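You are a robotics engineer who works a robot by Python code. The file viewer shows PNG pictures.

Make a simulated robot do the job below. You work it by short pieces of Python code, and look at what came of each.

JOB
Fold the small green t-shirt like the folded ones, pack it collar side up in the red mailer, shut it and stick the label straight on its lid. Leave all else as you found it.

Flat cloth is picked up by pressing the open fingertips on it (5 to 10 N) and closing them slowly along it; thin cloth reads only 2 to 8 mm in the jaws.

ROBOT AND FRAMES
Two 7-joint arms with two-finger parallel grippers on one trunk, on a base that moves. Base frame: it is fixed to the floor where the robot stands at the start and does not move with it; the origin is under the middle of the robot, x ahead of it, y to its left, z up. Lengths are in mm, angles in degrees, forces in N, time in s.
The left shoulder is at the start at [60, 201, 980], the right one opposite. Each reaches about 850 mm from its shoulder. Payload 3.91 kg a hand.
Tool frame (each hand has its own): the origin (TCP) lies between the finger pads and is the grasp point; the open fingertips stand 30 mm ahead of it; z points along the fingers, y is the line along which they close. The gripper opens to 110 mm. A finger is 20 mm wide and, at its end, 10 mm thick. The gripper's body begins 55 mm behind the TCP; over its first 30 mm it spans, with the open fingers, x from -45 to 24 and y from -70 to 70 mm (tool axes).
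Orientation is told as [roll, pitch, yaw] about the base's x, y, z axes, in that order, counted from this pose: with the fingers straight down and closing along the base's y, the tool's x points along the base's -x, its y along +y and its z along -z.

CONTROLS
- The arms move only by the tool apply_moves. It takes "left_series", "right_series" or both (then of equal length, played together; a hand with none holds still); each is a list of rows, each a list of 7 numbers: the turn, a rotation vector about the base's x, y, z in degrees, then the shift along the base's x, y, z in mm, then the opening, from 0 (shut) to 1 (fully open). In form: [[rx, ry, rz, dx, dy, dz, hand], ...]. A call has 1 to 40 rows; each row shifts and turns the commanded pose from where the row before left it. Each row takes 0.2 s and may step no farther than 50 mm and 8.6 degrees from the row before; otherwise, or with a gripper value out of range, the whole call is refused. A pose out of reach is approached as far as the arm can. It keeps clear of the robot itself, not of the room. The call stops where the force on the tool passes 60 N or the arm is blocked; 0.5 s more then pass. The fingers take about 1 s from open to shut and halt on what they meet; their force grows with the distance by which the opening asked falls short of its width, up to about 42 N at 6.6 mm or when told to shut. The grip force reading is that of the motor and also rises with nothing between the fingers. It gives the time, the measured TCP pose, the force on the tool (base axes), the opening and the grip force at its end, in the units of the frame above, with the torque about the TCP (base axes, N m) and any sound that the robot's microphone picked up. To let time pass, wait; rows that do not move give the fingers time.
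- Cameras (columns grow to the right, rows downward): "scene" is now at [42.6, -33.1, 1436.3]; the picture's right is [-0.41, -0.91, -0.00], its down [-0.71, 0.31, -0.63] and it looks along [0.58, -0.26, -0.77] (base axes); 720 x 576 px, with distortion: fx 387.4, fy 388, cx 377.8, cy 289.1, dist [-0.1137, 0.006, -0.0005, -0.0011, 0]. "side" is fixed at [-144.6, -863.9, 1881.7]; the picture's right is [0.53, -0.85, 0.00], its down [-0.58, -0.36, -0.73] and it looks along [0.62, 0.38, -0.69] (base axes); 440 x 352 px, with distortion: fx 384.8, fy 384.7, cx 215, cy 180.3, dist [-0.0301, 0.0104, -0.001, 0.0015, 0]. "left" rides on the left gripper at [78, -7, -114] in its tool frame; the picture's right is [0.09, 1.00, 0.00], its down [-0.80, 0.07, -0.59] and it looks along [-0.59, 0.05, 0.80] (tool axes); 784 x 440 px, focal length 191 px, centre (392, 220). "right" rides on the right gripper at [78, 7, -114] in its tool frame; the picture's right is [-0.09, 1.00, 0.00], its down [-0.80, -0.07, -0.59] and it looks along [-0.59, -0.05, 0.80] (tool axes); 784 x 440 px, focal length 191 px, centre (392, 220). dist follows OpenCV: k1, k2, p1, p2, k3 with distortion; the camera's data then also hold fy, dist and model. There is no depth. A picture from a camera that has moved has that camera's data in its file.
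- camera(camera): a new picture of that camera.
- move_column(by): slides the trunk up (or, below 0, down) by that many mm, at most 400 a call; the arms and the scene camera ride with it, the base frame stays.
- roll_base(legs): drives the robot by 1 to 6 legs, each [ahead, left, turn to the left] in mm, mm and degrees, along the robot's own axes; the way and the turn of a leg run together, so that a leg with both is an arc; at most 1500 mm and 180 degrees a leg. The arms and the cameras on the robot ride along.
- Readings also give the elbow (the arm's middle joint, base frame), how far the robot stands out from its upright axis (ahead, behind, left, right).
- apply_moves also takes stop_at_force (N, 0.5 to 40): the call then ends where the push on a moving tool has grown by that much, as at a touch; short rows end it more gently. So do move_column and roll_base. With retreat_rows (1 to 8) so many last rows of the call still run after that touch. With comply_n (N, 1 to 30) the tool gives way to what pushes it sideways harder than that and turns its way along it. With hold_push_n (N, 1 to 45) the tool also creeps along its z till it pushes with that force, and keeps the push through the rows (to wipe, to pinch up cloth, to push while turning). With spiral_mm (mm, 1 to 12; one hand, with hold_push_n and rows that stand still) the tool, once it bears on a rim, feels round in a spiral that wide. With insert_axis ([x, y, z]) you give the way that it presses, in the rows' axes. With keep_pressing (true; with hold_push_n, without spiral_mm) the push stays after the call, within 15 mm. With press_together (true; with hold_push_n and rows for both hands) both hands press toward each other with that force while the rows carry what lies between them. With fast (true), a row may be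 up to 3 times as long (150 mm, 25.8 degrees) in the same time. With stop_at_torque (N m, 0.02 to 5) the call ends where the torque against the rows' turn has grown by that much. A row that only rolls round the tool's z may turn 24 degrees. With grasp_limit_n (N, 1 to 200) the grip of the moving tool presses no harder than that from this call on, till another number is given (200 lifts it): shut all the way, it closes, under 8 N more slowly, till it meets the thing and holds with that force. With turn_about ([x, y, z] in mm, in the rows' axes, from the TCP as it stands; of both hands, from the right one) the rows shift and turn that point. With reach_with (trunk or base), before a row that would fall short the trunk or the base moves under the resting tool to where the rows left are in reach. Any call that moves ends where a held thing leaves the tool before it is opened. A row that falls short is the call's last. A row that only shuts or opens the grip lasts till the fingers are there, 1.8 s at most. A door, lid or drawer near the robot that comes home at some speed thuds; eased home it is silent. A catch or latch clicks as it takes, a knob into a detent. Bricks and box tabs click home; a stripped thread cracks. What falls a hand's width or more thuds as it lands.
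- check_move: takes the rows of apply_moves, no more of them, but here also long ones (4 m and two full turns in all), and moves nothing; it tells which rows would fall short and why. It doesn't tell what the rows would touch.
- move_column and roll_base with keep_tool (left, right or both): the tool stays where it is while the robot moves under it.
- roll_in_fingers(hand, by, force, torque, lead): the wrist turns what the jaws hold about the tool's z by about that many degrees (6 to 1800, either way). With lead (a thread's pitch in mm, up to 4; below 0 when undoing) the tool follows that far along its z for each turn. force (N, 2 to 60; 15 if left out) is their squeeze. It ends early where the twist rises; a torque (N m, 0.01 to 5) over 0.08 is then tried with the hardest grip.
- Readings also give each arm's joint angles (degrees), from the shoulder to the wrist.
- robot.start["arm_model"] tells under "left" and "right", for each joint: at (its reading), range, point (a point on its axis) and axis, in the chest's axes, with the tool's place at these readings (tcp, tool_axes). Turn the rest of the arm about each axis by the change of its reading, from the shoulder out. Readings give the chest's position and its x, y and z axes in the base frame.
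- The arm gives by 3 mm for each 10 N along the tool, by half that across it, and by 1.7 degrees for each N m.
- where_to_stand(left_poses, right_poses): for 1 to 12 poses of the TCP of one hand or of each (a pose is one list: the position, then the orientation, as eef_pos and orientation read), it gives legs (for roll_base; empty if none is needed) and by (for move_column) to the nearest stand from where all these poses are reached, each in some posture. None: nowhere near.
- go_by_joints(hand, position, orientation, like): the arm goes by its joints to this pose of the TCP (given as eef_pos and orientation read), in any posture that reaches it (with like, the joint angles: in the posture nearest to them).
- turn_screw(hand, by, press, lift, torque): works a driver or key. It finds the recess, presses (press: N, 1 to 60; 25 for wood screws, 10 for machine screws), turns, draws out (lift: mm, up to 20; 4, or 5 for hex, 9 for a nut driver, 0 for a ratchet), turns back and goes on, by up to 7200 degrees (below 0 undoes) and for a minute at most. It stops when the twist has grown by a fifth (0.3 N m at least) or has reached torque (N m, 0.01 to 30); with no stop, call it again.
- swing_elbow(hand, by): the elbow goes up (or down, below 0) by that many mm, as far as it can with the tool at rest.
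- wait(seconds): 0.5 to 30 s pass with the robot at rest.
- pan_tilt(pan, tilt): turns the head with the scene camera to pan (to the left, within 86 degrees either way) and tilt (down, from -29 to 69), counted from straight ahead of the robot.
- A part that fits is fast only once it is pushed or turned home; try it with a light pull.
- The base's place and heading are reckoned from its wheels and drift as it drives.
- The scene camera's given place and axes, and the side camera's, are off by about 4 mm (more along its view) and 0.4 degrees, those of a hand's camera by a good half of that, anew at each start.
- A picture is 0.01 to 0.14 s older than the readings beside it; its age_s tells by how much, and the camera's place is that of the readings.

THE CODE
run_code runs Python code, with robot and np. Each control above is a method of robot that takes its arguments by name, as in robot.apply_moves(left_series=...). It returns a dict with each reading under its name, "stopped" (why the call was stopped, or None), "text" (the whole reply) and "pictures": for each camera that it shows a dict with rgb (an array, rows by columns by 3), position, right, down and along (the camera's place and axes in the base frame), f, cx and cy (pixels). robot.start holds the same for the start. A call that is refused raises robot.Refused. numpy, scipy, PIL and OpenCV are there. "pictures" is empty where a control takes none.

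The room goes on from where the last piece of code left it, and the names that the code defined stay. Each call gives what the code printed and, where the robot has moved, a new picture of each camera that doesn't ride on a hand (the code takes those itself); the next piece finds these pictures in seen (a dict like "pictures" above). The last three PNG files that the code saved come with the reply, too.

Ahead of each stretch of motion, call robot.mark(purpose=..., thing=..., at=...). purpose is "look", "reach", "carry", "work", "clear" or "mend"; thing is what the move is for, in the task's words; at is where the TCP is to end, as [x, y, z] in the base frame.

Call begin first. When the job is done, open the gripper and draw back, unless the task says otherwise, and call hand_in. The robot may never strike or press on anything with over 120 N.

Request:
begin()

```text
The code runs in /workdir/runs/start0.
time_s: 0.0
left_eef_pos: [513.8, -11.5, 958.0]
left_orientation: [0.0, 0.0, -0.1]
left_ft_force: [0.0, 0.0, 0.0]
left_ft_torque: [0.0, 0.0, 0.0]
left_opening: 110.0
left_finger_force: 0.0
left_joint angles: [-33.9, 45.8, -6.9, 70.2, -13.1, 74.4, 33.3]
left_elbow: [261.0, 155.0, 1247.0]
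right_eef_pos: [215.9, -554.4, 992.5]
right_orientation: [0.2, 0.1, 0.0]
right_ft_force: [0.0, 0.0, 0.0]
right_ft_torque: [0.0, 0.0, 0.0]
right_opening: 110.0
right_finger_force: 0.1
right_joint angles: [57.9, -2.2, -0.9, 94.2, -10.8, 71.0, -56.8]
right_elbow: [53.0, -307.0, 1301.0]
trunk travel left (down, up): [-424.0, 166.0]
robot x, y, heading: [-0.4, 2.6, -0.1]
stands out: [570.0, 290.0, 300.0, 620.0]
chest position: [1.4, -1.2, 979.4]
chest axes: [[1.0, 0.0, -0.0014], [0.0, 1.0, 0.0012], [0.0014, -0.0012, 1.0]]
head pan, tilt: [-24.0, 50.6]
at 0 s; pictures: scene, side
```

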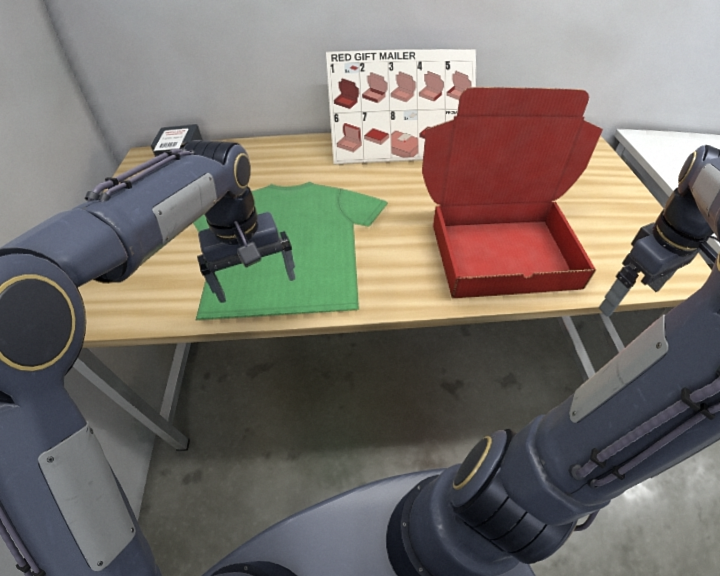

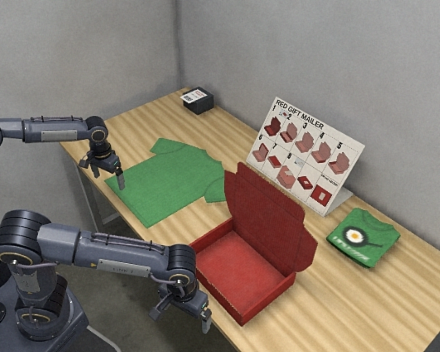

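```python
from PIL import Image
import cv2, os
print(os.getcwd())
print({k:(v if k not in('pictures','arm_model') else '...') for k,v in robot.start.items()})
print(robot.start['arm_model'])
P={}
for c in ['scene','side','left','right']:
    r=robot.camera(camera=c)
    P[c]=r['pictures'][c]
    print(c,{k:v for k,v in P[c].items() if k!='rgb'})
def save(img,name,s=1,box=None):
    a=img
    if box is not None:
        a=a[box[1]:box[3],box[0]:box[2]]
    if s!=1: a=cv2.resize(a,None,fx=s,fy=s,interpolation=cv2.INTER_CUBIC)
    Image.fromarray(np.ascontiguousarray(a)).save(name)
save(P['scene']['rgb'],'card.png',6,(315,40,490,175))
save(P['left']['rgb'],'l.png',2)
save(P['right']['rgb'],'r.png',2)
```

```text
/workdir/runs/start0
{'stopped': None, 'text': 'time_s: 0.0\nleft_eef_pos: [513.8, -11.5, 958.0]\nleft_orientation: [0.0, 0.0, -0.1]\nleft_ft_force: [0.0, 0.0, 0.0]\nleft_ft_torque: [0.0, 0.0, 0.0]\nleft_opening: 110.0\nleft_finger_force: 0.0\nleft_joint angles: [-33.9, 45.8, -6.9, 70.2, -13.1, 74.4, 33.3]\nleft_elbow: [261.0, 155.0, 1247.0]\nright_eef_pos: [215.9, -554.4, 992.5]\nright_orientation: [0.2, 0.1, 0.0]\nright_ft_force: [0.0, 0.0, 0.0]\nright_ft_torque: [0.0, 0.0, 0.0]\nright_opening: 110.0\nright_finger_force: 0.1\nright_joint angles: [57.9, -2.2, -0.9, 94.2, -10.8, 71.0, -56.8]\nright_elbow: [53.0, -307.0, 1301.0]\ntrunk travel left (down, up): [-424.0, 166.0]\nrobot x, y, heading: [-0.4, 2.6, -0.1]\nstands out: [570.0, 290.0, 300.0, 620.0]\nchest position: [1.4, -1.2, 979.4]\nchest axes: [[1.0, 0.0, -0.0014], [0.0, 1.0, 0.0012], [0.0014, -0.0012, 1.0]]\nhead pan, tilt: [-24.0, 50.6]', 'time_s': 0.0, 'left_eef_pos': [513.8, -11.5, 958.0], 'left_orientation': [0.0, 0.0, -0.1], 'left_ft_force': [0.0, 0.0, 0.0], 'left_ft_torque': [0.0, 0.0, 0.0], 'left_opening':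 110.0, 'left_finger_force': 0.0, 'left_joint angles': [-33.9, 45.8, -6.9, 70.2, -13.1, 74.4, 33.3], 'left_elbow': [261.0, 155.0, 1247.0], 'right_eef_pos': [215.9, -554.4, 992.5], 'right_orientation': [0.2, 0.1, 0.0], 'right_ft_force': [0.0, 0.0, 0.0], 'right_ft_torque': [0.0, 0.0, 0.0], 'right_opening': 110.0, 'right_finger_force': 0.1, 'right_joint angles': [57.9, -2.2, -0.9, 94.2, -10.8, 71.0, -56.8], 'right_elbow': [53.0, -307.0, 1301.0], 'trunk travel left (down, up)': [-424.0, 166.0], 'robot x, y, heading': [-0.4, 2.6, -0.1], 'stands out': [570.0, 290.0, 300.0, 620.0], 'chest position': [1.4, -1.2, 979.4], 'chest axes': [[1.0, 0.0, -0.0014], [0.0, 1.0, 0.0012], [0.0014, -0.0012, 1.0]], 'head pan, tilt': [-24.0, 50.6], 'pictures': '...', 'arm_model': '...'}
{'left': {'at': [-33.95, 45.79, -6.88, 70.16, -13.08, 74.4, 33.31], 'range': [[-129.0, 129.0], [-84.0, 118.0], [-147.0, 147.0], [2.0, 152.0], [-164.0, 164.0], [-115.0, 115.0], [-172.0, 172.0]], 'point': [[58.8, 147.2, -151.1], [58.6, 202.6, 0.1], [118.8, 188.8, 80.5], [259.2, 156.6, 268.2], [339.6, 103.7, 241.7], [510.4, -8.8, 185.3], [510.6, -8.9, 115.3]], 'axis': [[-0.0014, 0.344, 0.939], [0.5588, 0.7789, -0.2846], [-0.5935, 0.136, -0.7933], [0.4855, 0.8466, -0.2181], [-0.8053, 0.5302, 0.2655], [0.55, 0.8352, 0.0002], [-0.0031, 0.0018, 1.0]], 'slides': [False, False, False, False, False, False, False], 'tcp': [511.1, -9.2, -19.7], 'tool_axes': [[-1.0, 0.0009, -0.0031], [0.0009, 1.0, -0.0018], [0.0031, -0.0018, -1.0]]}, 'right': {'at': [57.94, -2.2, -0.86, 94.25, -10.85, 71.05, -56.82], 'range': [[-129.0, 129.0], [-84.0, 118.0], [-147.0, 147.0], [2.0, 152.0], [-164.0, 164.0], [-115.0, 115.0], [-172.0, 172.0]], 'point': [[58.8, -145.2, -150.7], [58.6, -200.2, 0.5], [56.4, -231.8, 96.9], [51.2, -305.3, 321.7], [103.0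, -384.3, 289.3], [212.9, -552.2, 220.3], [213.0, -552.1, 150.3]], 'axis': [[0.0014, 0.3418, -0.9398], [0.8472, 0.4989, 0.1827], [-0.0217, -0.311, 0.9502], [0.8551, 0.4867, 0.1788], [0.5183, -0.7911, -0.325], [0.8367, 0.5477, 0.0009], [0.0006, 0.0007, -1.0]], 'slides': [False, False, False, False, False, False, False], 'tcp': [213.1, -552.0, 15.3], 'tool_axes': [[-1.0, -0.0005, -0.0006], [-0.0005, 1.0, 0.0007], [0.0006, 0.0007, -1.0]]}}
scene {'position': array([  42.6,  -33.1, 1436.3]), 'right': array([-4.064e-01, -9.137e-01, -5.000e-04]), 'down': array([-0.7066,  0.3146, -0.6339]), 'along': array([ 0.5793, -0.2572, -0.7734]), 'f': 387.4, 'cx': 377.8, 'cy': 289.1, 'fy': 388.0, 'dist': array([-0.1137,  0.006 , -0.0005, -0.0011,  0.    ]), 'model': 'radial', 'age_s': 0.023}
side {'position': array([-144.6, -863.9, 1881.7]), 'right': array([ 0.5265, -0.8502,  0.    ]), 'down': array([-0.584 , -0.3617, -0.7267]), 'along': array([ 0.6178,  0.3826, -0.687 ]), 'f': 384.8, 'cx': 215.0, 'cy': 180.3, 'fy': 384.7, 'dist': array([-0.0301,  0.0104, -0.001 ,  0.0015,  0.    ]), 'model': 'radial', 'age_s': 0.048}
left {'position': array([ 437.3,  -18. , 1072.6]), 'right': array([-0.0862,  0.9963, -0.0012]), 'down': array([0.7998, 0.0699, 0.5963]), 'along': array([ 0.5941,  0.0503, -0.8028]), 'f': 191.3, 'cx': 392.0, 'cy': 220.0, 'age_s': 0.015}
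right {'position': array([ 139.8, -546.9, 1106.1]), 'right': array([0.0884, 0.9961, 0.0014]), 'down': array([ 0.8013, -0.0719,  0.5941]), 'along': array([ 0.5918, -0.0514, -0.8044]), 'f': 191.3, 'cx': 392.0, 'cy': 220.0, 'age_s': 0.031}
at 0 s; pictures: card.png, l.png, r.png
```

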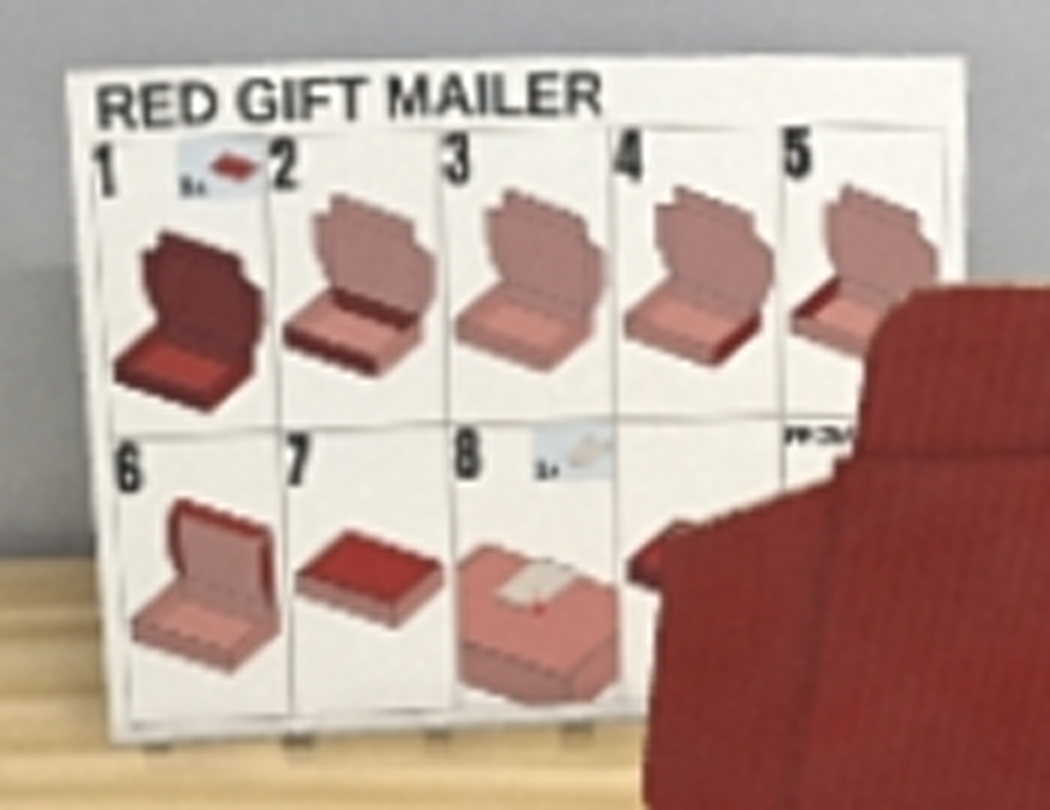

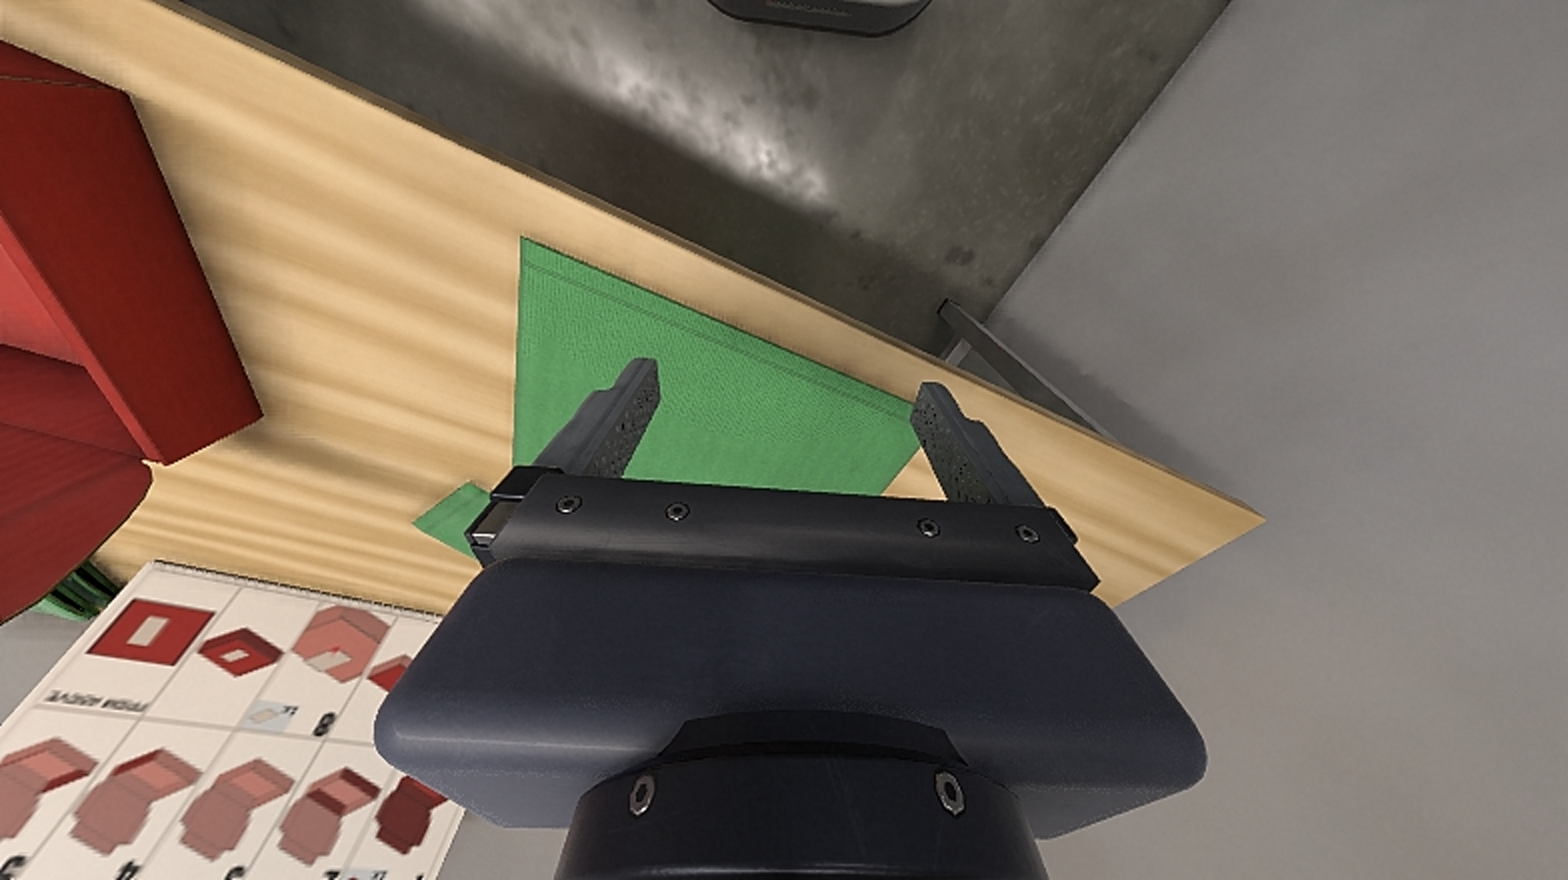

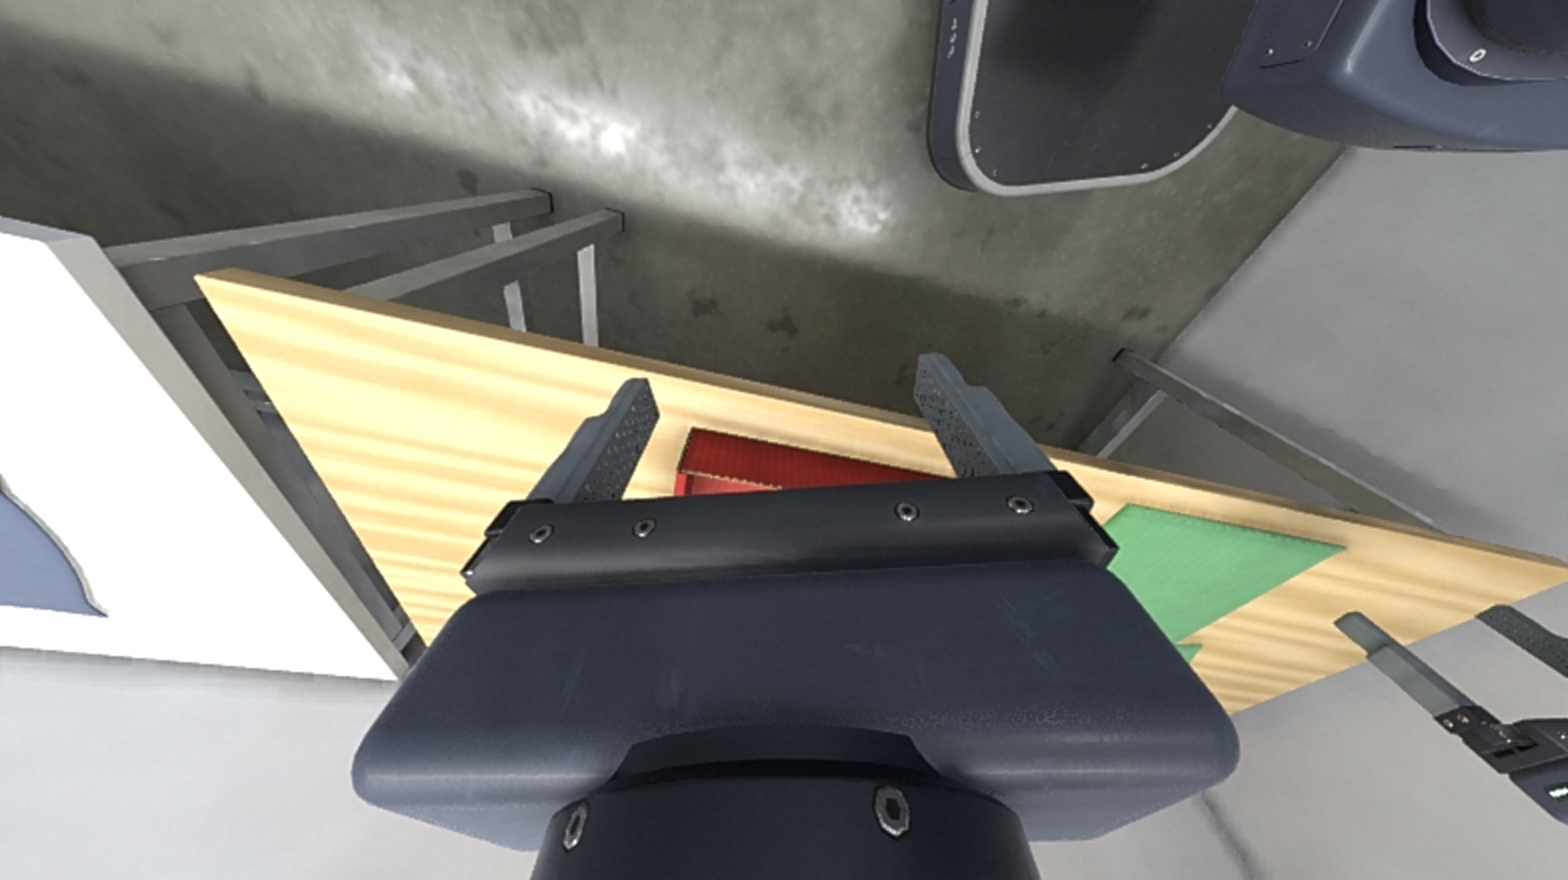

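```python
def avg(c,n=6):
    L=[robot.camera(camera=c)['pictures'][c] for i in range(n)]
    p=dict(L[-1]); p['rgb']=np.mean([l['rgb'].astype(float) for l in L],0).round().astype(np.uint8)
    return p
S0=avg('side'); C0=avg('scene')
save(S0['rgb'],'a.png',7,(235,85,410,280))
save(S0['rgb'],'b.png',4,(60,70,340,340))
save(C0['rgb'],'c.png',2.6,(100,30,720,350))
```

```text
at 0 s; pictures: a.png, b.png, c.png
```

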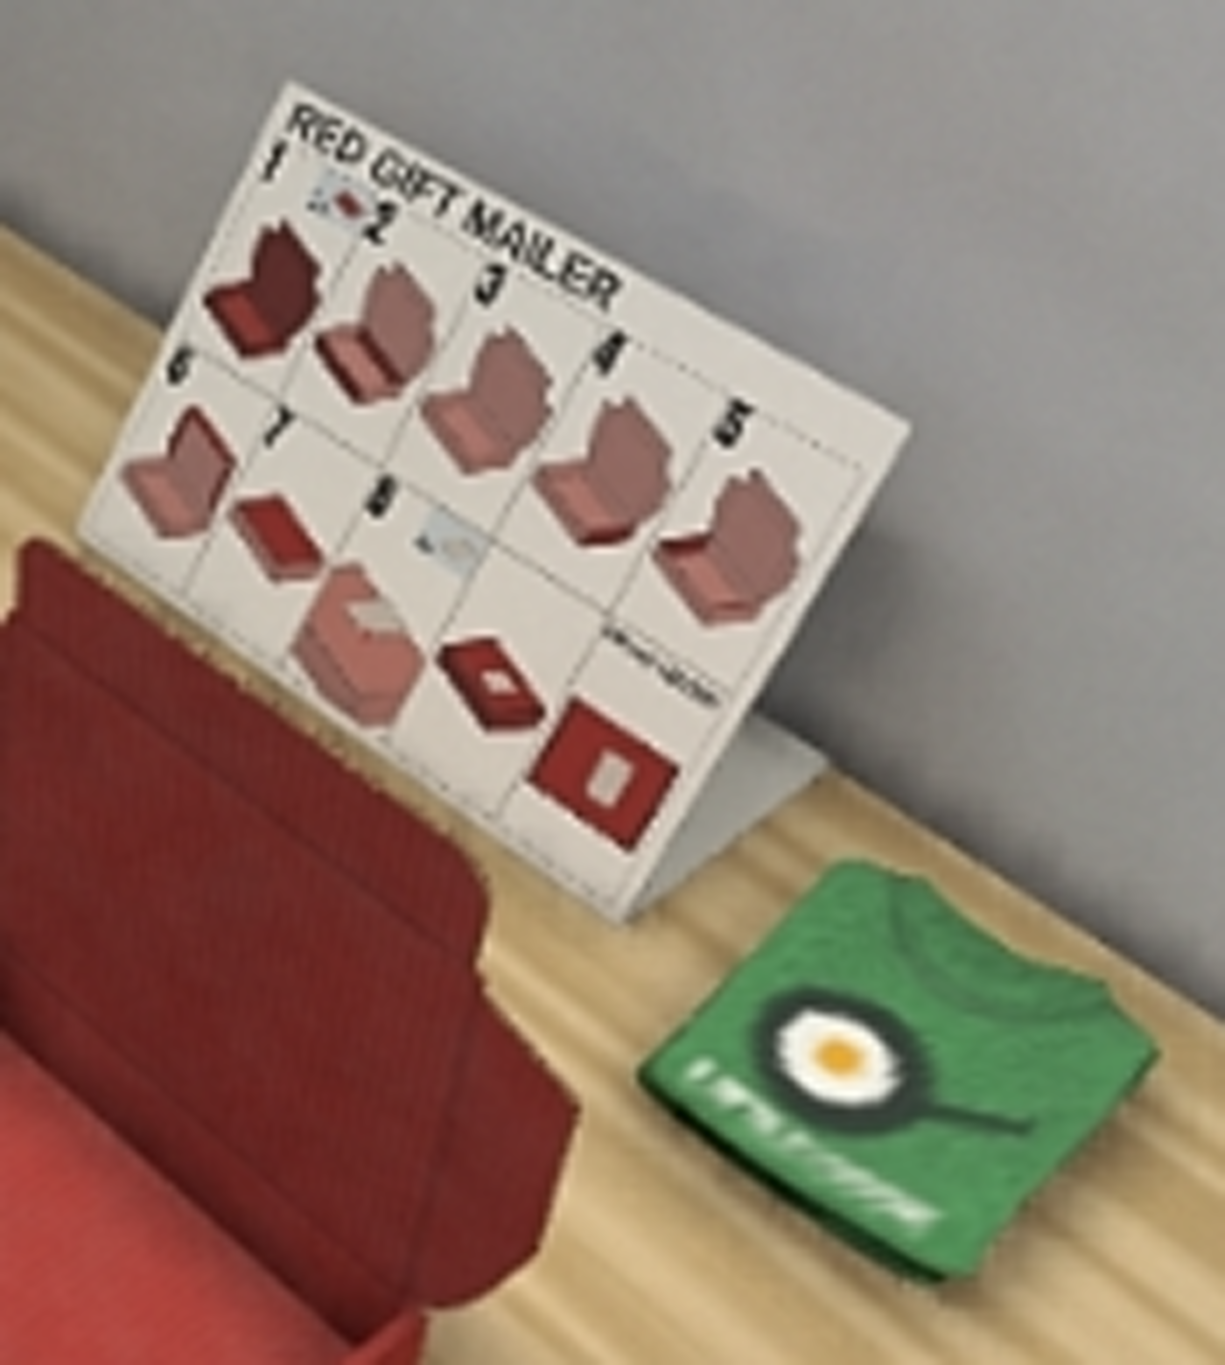

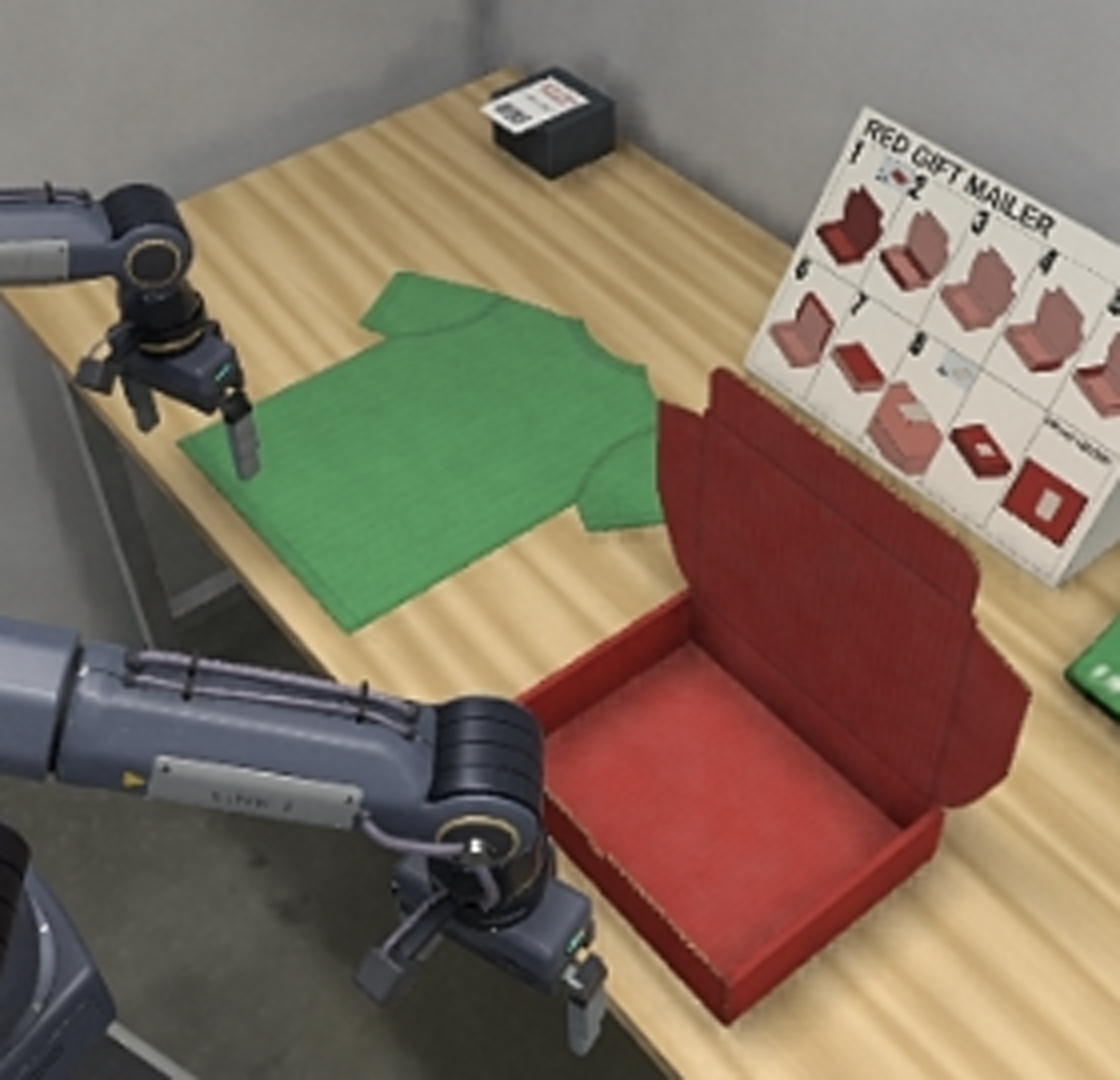

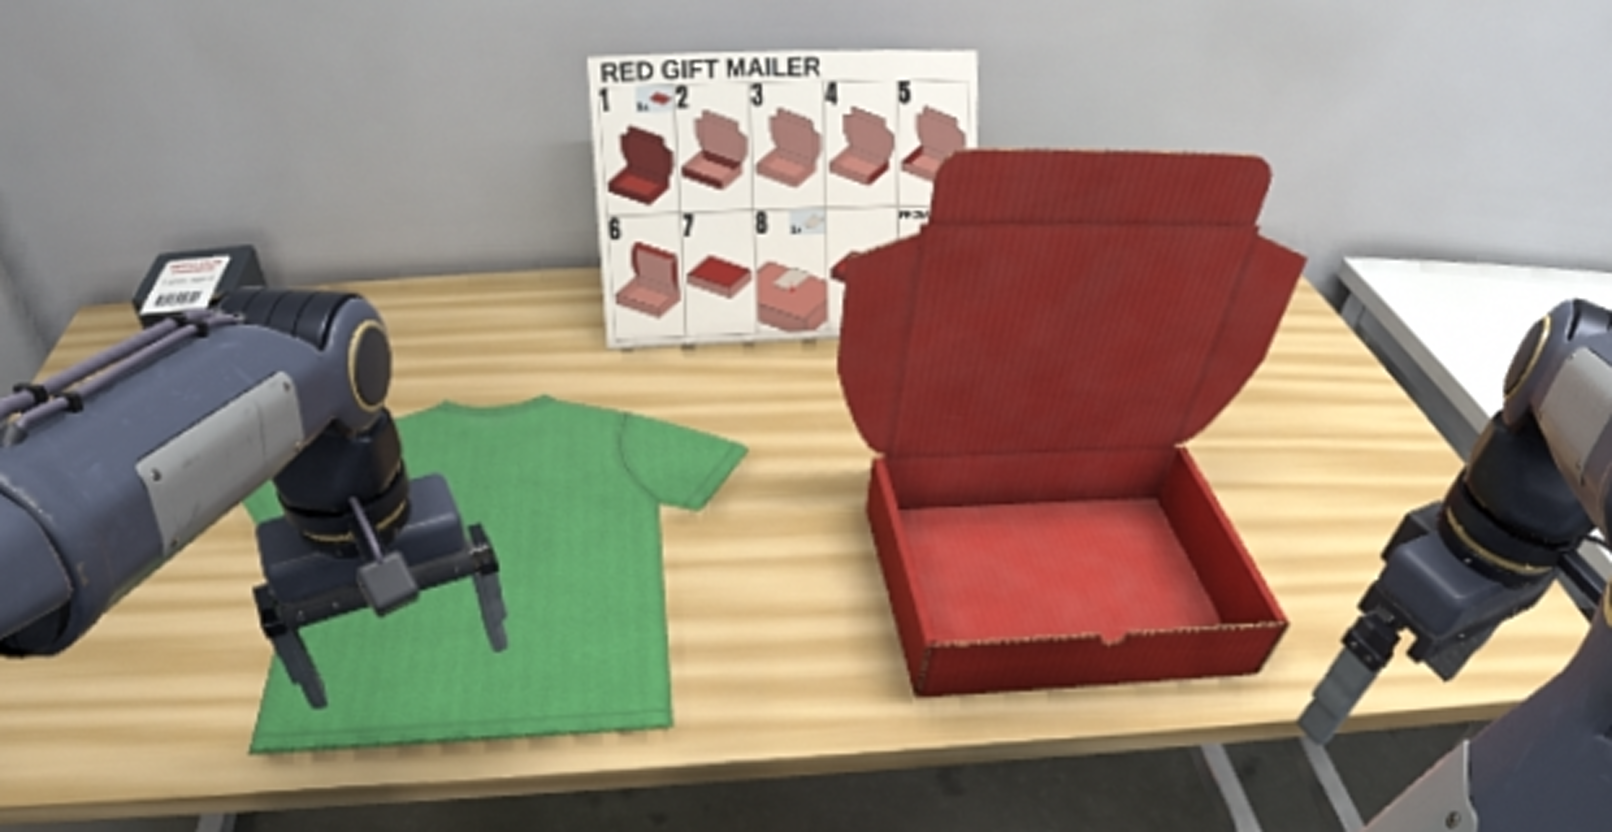

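```python
def ray(p,u,v):
    if 'dist' in p:
        K=np.array([[p['f'],0,p['cx']],[0,p['fy'],p['cy']],[0,0,1]])
        xy=cv2.undistortPointsIter(np.array([[[u,v]]],float),K,np.array(p['dist'],float),None,None,(3,100,1e-10))[0,0]
    else: xy=[(u-p['cx'])/p['f'],(v-p['cy'])/p['f']]
    d=np.array(p['along'])+xy[0]*np.array(p['right'])+xy[1]*np.array(p['down'])
    return np.array(p['position'],float),d/np.linalg.norm(d)
def onz(p,u,v,z):
    o,d=ray(p,u,v); return o+d*(z-o[2])/d[2]
def tri(*obs):
    A=np.zeros((3,3));b=np.zeros(3);R=[]
    for p,u,v in obs:
        o,d=ray(p,u,v);M=np.eye(3)-np.outer(d,d);A+=M;b+=M@o;R.append((o,M))
    X=np.linalg.solve(A,b)
    return X,[round(float(np.linalg.norm(M@(X-o))),1) for o,M in R]
def proj(p,X):
    X=np.atleast_2d(np.array(X,float))-p['position']
    M=np.array([p['right'],p['down'],p['along']]).T
    c=X@np.linalg.inv(M).T
    x=c[:,0]/c[:,2];y=c[:,1]/c[:,2]
    if 'dist' in p:
        k1,k2,p1,p2,k3=p['dist'];r2=x*x+y*y;f=1+k1*r2+k2*r2**2+k3*r2**3
        x,y=x*f+2*p1*x*y+p2*(r2+2*x*x),y*f+p1*(r2+2*y*y)+2*p2*x*y
    return np.stack([p['cx']+p['f']*x,p['cy']+p.get('fy',p['f'])*y],1)
np.set_printoptions(precision=1,suppress=True,linewidth=160)
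def un(x,y,s,b): return (x+.5)/s-.5+b[0],(y+.5)/s-.5+b[1]
c=lambda x,y:(C0,*un(x,y,2.6,(100,30)))
s=lambda x,y:(S0,*un(x,y,4,(60,70)))
sa=lambda x,y:(S0,*un(x,y,7,(235,85)))
l=lambda x,y:(P['left'],*un(x,y,2,(0,0)))
r_=lambda x,y:(P['right'],*un(x,y,2,(0,0)))
for n,o in dict(hemR=[c(673,727),s(350,633),l(521,236),r_(1129,504)],hemL=[c(249,753),s(177,440),r_(1347,548)],pitR=[c(659,503),s(577,503)],slR=[c(698,511),s(586,531),l(471,481)],slR2=[c(748,449),l(412,523)],colR=[c(546,395),s(643,366)],colL=[c(445,401),s(582,320)],
 boxFRb=[c(1259,672),s(729,1025),r_(693,428)],boxFRt=[c(1287,624),s(726,982)],boxFLb=[c(918,696),l(131,94)],boxBLb=[c(866,508),l(263,414)],boxBLt=[c(876,457),s(690,590),l(162,465)],boxBRt=[c(1187,447),s(942,812)],
 lidTL=[c(922,228),s(706,418)],lidTR=[c(1258,228),s(973,617)],earR=[c(1306,258),s(1031,692)],earL=[c(845,257),s(659,401)],
 cardBL=[c(608,348),s(745,368)],cardTL=[c(587,56),s(866,107)],cardTR=[c(976,50),sa(910,427)],
 lab1=[c(139,312),s(481,110)],lab2=[c(168,260),s(549,76)],lab3=[c(230,256),s(589,100)],tabBL=[c(80,307),s(505,68)]).items():
    print(n,*tri(*o))
```

```text
hemR [ 489.2 -184.4  798.4] [3.5, 3.3, 3.8, 1.3]
hemL [595.5 128.5 799.4] [2.2, 4.5, 2.9]
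pitR [ 728.4 -272.3  806. ] [1.2, 1.2]
slR [ 708.1 -298.7  801.7] [4.4, 3.9, 4.7]
slR2 [ 786.1 -390.5  794.2] [1.8, 1.8]
colR [ 931.2 -224.7  812.5] [0.7, 0.7]
colL [ 965.7 -124.9  811.5] [2.2, 2.2]
boxFRb [ 337.  -654.8  805.5] [3.1, 2.4, 3.4]
boxFRt [ 334.9 -651.9  868.6] [1.7, 1.7]
boxFLb [ 441.7 -385.4  786.6] [1.3, 1.3]
boxBLb [ 657.2 -456.7  791.7] [0.9, 0.9]
boxBLt [ 647.1 -447.7  863.8] [4.3, 3.8, 5.2]
boxBRt [ 541.9 -725.7  870.8] [1.7, 1.7]
lidTL [ 634.  -458.5 1083.3] [2.2, 2.2]
lidTR [ 546.5 -712.6 1087.4] [1.9, 1.9]
earR [ 530.  -765.1 1060.9] [1.2, 1.2]
earL [ 652.8 -405.6 1061.4] [2.1, 2.1]
cardBL [ 992.  -315.8  808.2] [2.0, 2.0]
cardTL [1128.4 -362.4 1071.5] [1.0, 1.0]
cardTR [ 996.9 -754.7 1070.9] [0.8, 0.8]
lab1 [1170.7  154.5  885.3] [4.0, 4.0]
lab2 [1267.4  118.   893. ] [1.6, 1.6]
lab3 [1254.2   49.9  886.1] [1.0, 1.0]
tabBL [1351.1  248.3  825.8] [2.6, 2.6]
at 0 s; pictures: none, as the robot has not moved
```

```python
A=np.radians(-19.0)
U=np.array([np.cos(A),np.sin(A),0]);V=np.array([-np.sin(A),np.cos(A),0]);Z=np.array([0,0,1.])
def W(u,v,z): return u*U+v*V+z*Z
def T(X): X=np.array(X,float); return np.array([X@U,X@V,X[...,2]]).T
def ortho(p,z,ur,vr,s=2,grid=50,name=None):
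    us=np.arange(ur[1],ur[0],-1/s);vs=np.arange(vr[1],vr[0],-1/s)
    uu,vv=np.meshgrid(us,vs,indexing='ij')
    X=uu.reshape(-1,1)*U+vv.reshape(-1,1)*V+z*Z
    px=proj(p,X).reshape(len(us),len(vs),2).astype(np.float32)
    behind=((X-p['position'])@p['along']<5).reshape(len(us),len(vs))
    im=cv2.remap(p['rgb'],px[...,0],px[...,1],cv2.INTER_CUBIC);im[behind]=0
    im=np.ascontiguousarray(im)
    if grid:
        ov=im.copy()
        for u in np.arange(np.ceil(ur[0]/grid)*grid,ur[1],grid):
            y=int(round((ur[1]-u)*s));cv2.line(ov,(0,y),(im.shape[1],y),(0,0,255),1);cv2.putText(im,str(int(u)),(2,y-2),0,.45,(255,255,0),1);cv2.putText(ov,str(int(u)),(2,y-2),0,.45,(255,255,0),1)
        for v in np.arange(np.ceil(vr[0]/grid)*grid,vr[1],grid):
            x=int(round((vr[1]-v)*s));cv2.line(ov,(x,0),(x,im.shape[0]),(0,0,255),1);cv2.putText(im,str(int(v)),(x+2,12),0,.45,(255,255,0),1);cv2.putText(ov,str(int(v)),(x+2,12),0,.45,(255,255,0),1)
        im=cv2.addWeighted(im,.65,ov,.35,0)
    if name: Image.fromarray(im).save(name)
    return im
ortho(C0,802,(450,1100),(-200,500),1.6,name='a.png')
ortho(S0,802,(450,1100),(-200,500),1.6,name='b.png')
ortho(S0,830,(950,1300),(-750,-400),3,name='c.png')
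```

```text
at 0 s; pictures: a.png, b.png, c.png
```

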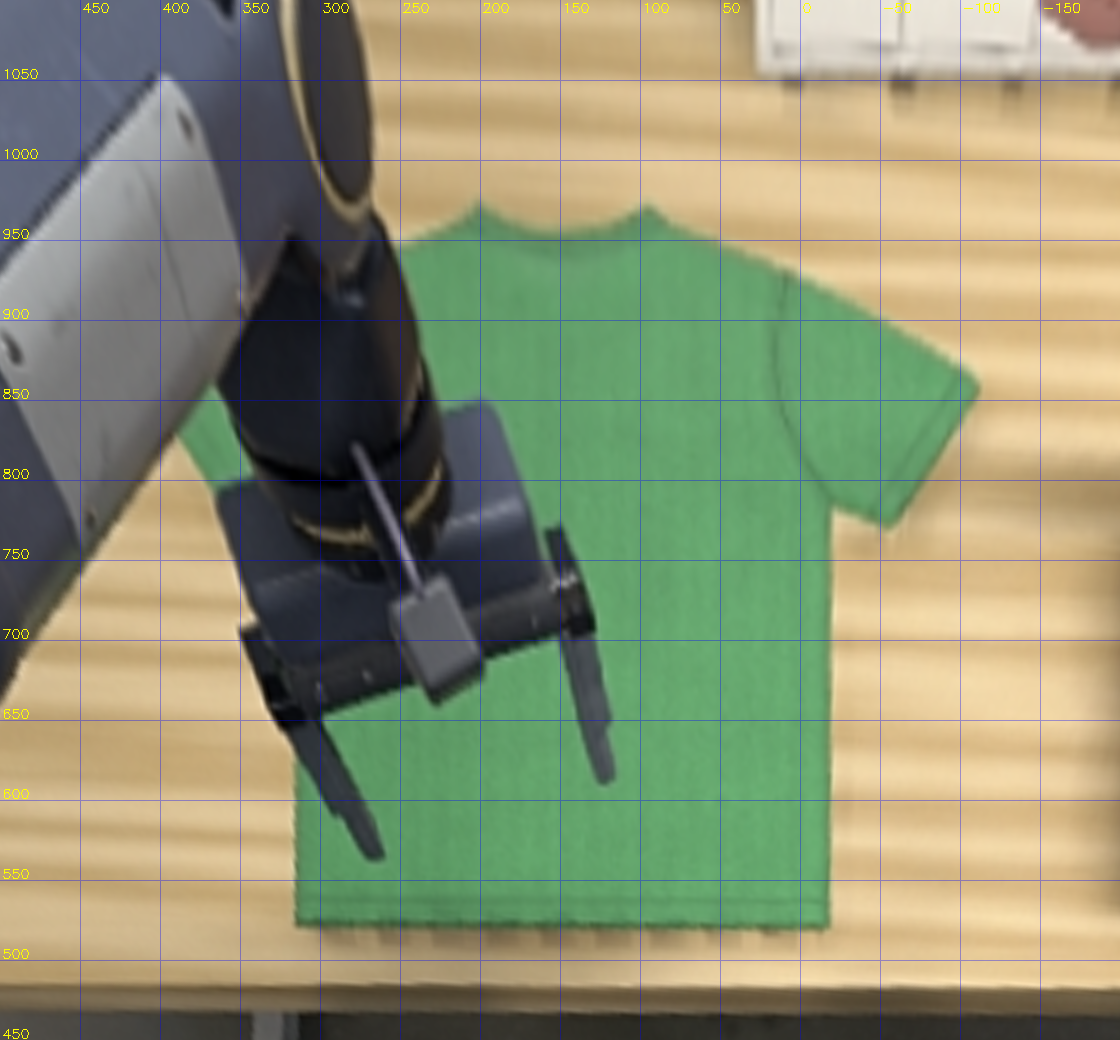

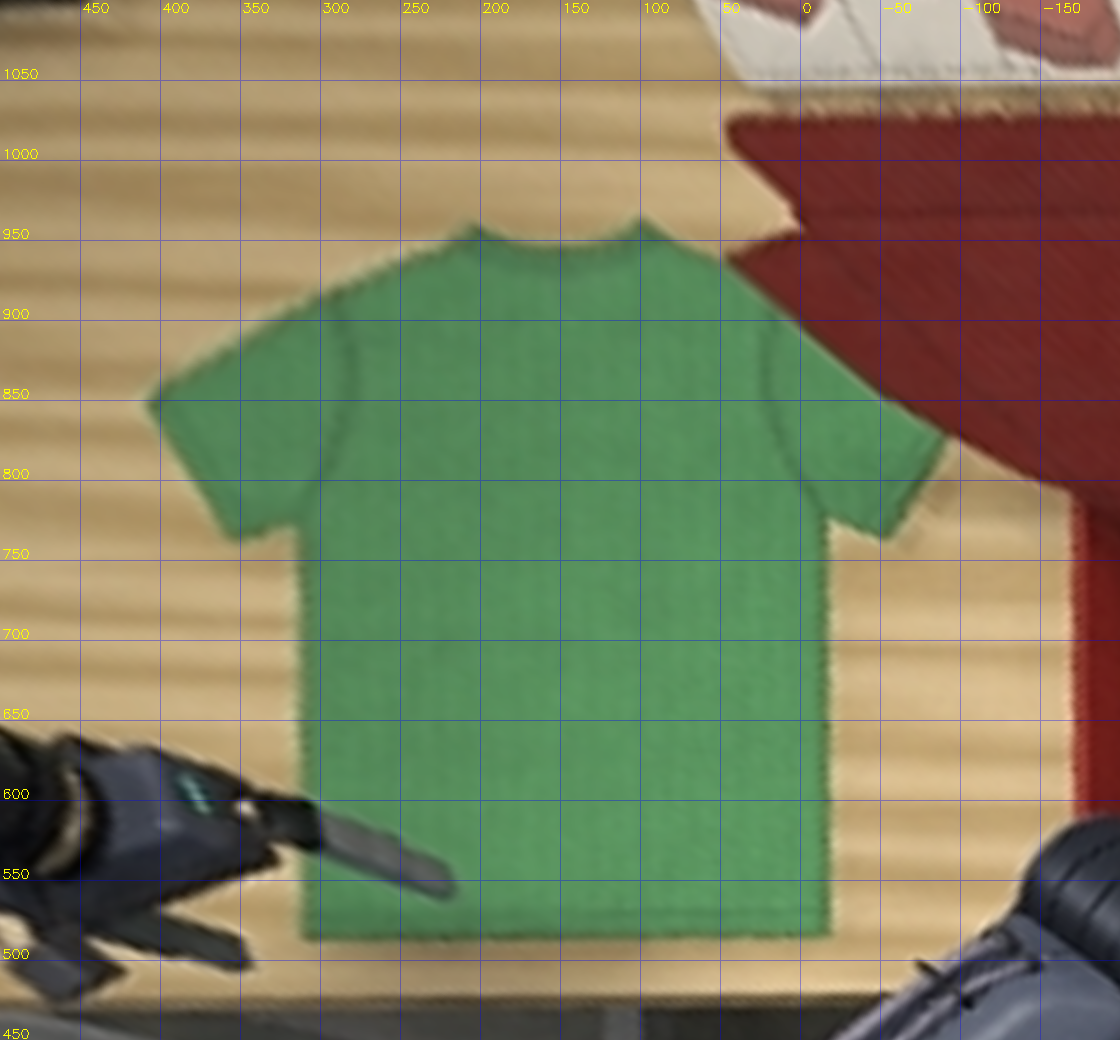

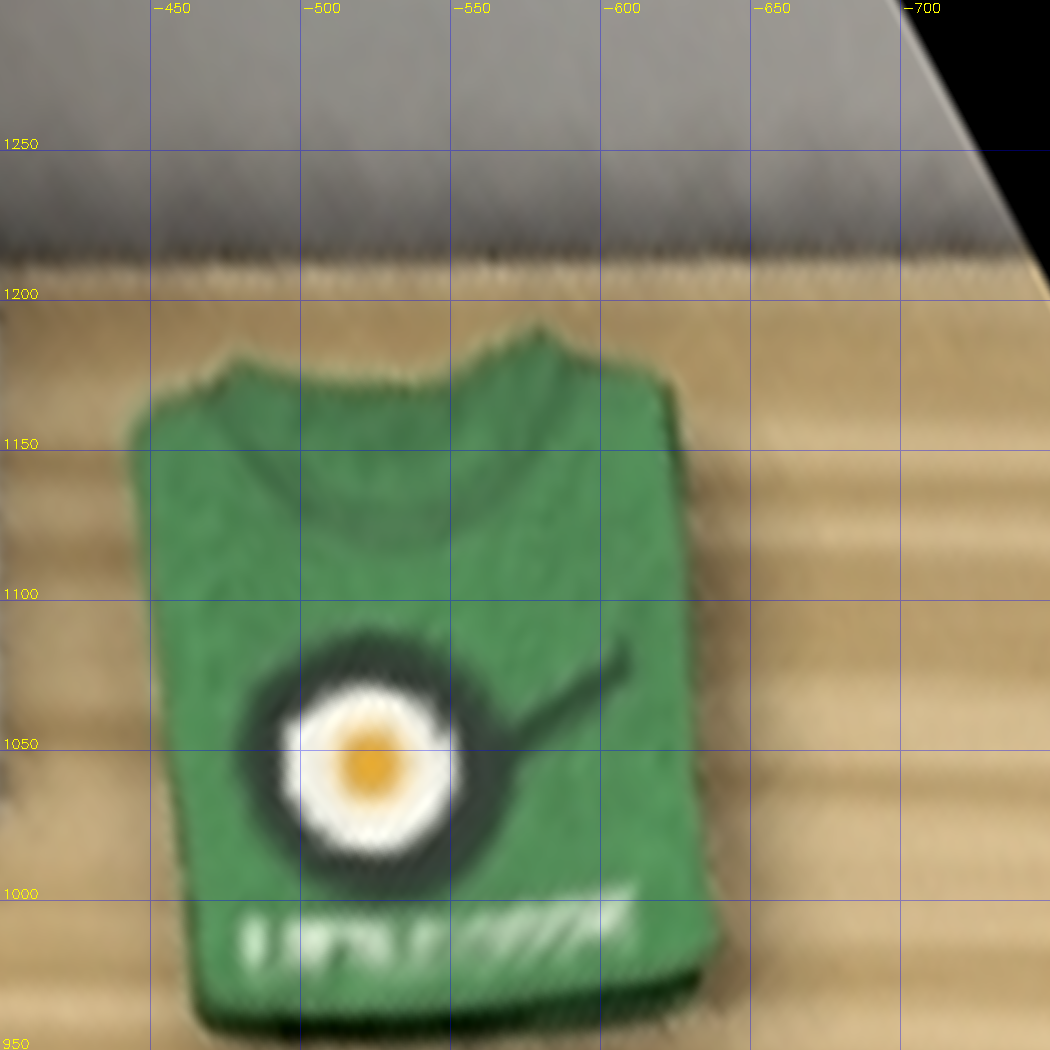

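```python
save(S0['rgb'],'a.png',3)
ortho(C0,866,(480,800),(-550,-150),2.5,name='b.png')
R0=avg('right',4);L0=avg('left',4)
save(np.rot90(L0['rgb'][260:440,0:250],2),'c.png',5)
print(robot.where_to_stand(left_poses=[[*W(930,230,830),0,0,-19],[*W(530,230,830),0,0,-19]],right_poses=[[*W(930,70,830),0,0,-19],[*W(530,70,830),0,0,-19]]))
for z in (100,200,300):
    print(z,[onz(*r_(x,y),z) for x,y in [(930,140),(965,188),(1000,195),(1150,180),(1225,120),(940,10)]])
print(onz(*l(800,32),100),onz(*l(800,32),200))
```

```text
{'stopped': None, 'text': 'legs: [[375.0, -75.0, 0.0]]\nby: -100.0', 'legs': [[375.0, -75.0, 0.0]], 'by': -100.0, 'pictures': {}}
100 [array([ 136.7, -242.9,  100. ]), array([ 227.9, -154.8,  100. ]), array([248. , -74.9, 100. ]), array([248.7, 243.9, 100. ]), array([157.1, 347.2, 100. ]), array([ -47.4, -250.1,  100. ])]
200 [array([ 137. , -273.1,  200. ]), array([ 219.1, -193.8,  200. ]), array([ 237.3, -121.9,  200. ]), array([237.8, 165.3, 200. ]), array([155.4, 258.3, 200. ]), array([ -28.8, -279.6,  200. ])]
300 [array([ 137.3, -303.3,  300. ]), array([ 210.4, -232.8,  300. ]), array([ 226.5, -168.8,  300. ]), array([227. ,  86.7, 300. ]), array([153.6, 169.5, 300. ]), array([ -10.2, -309.1,  300. ])]
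[259.4  -7.2 100. ] [277.7  -8.3 200. ]
at 0 s; pictures: scene, side, a.png, b.png, c.png
```

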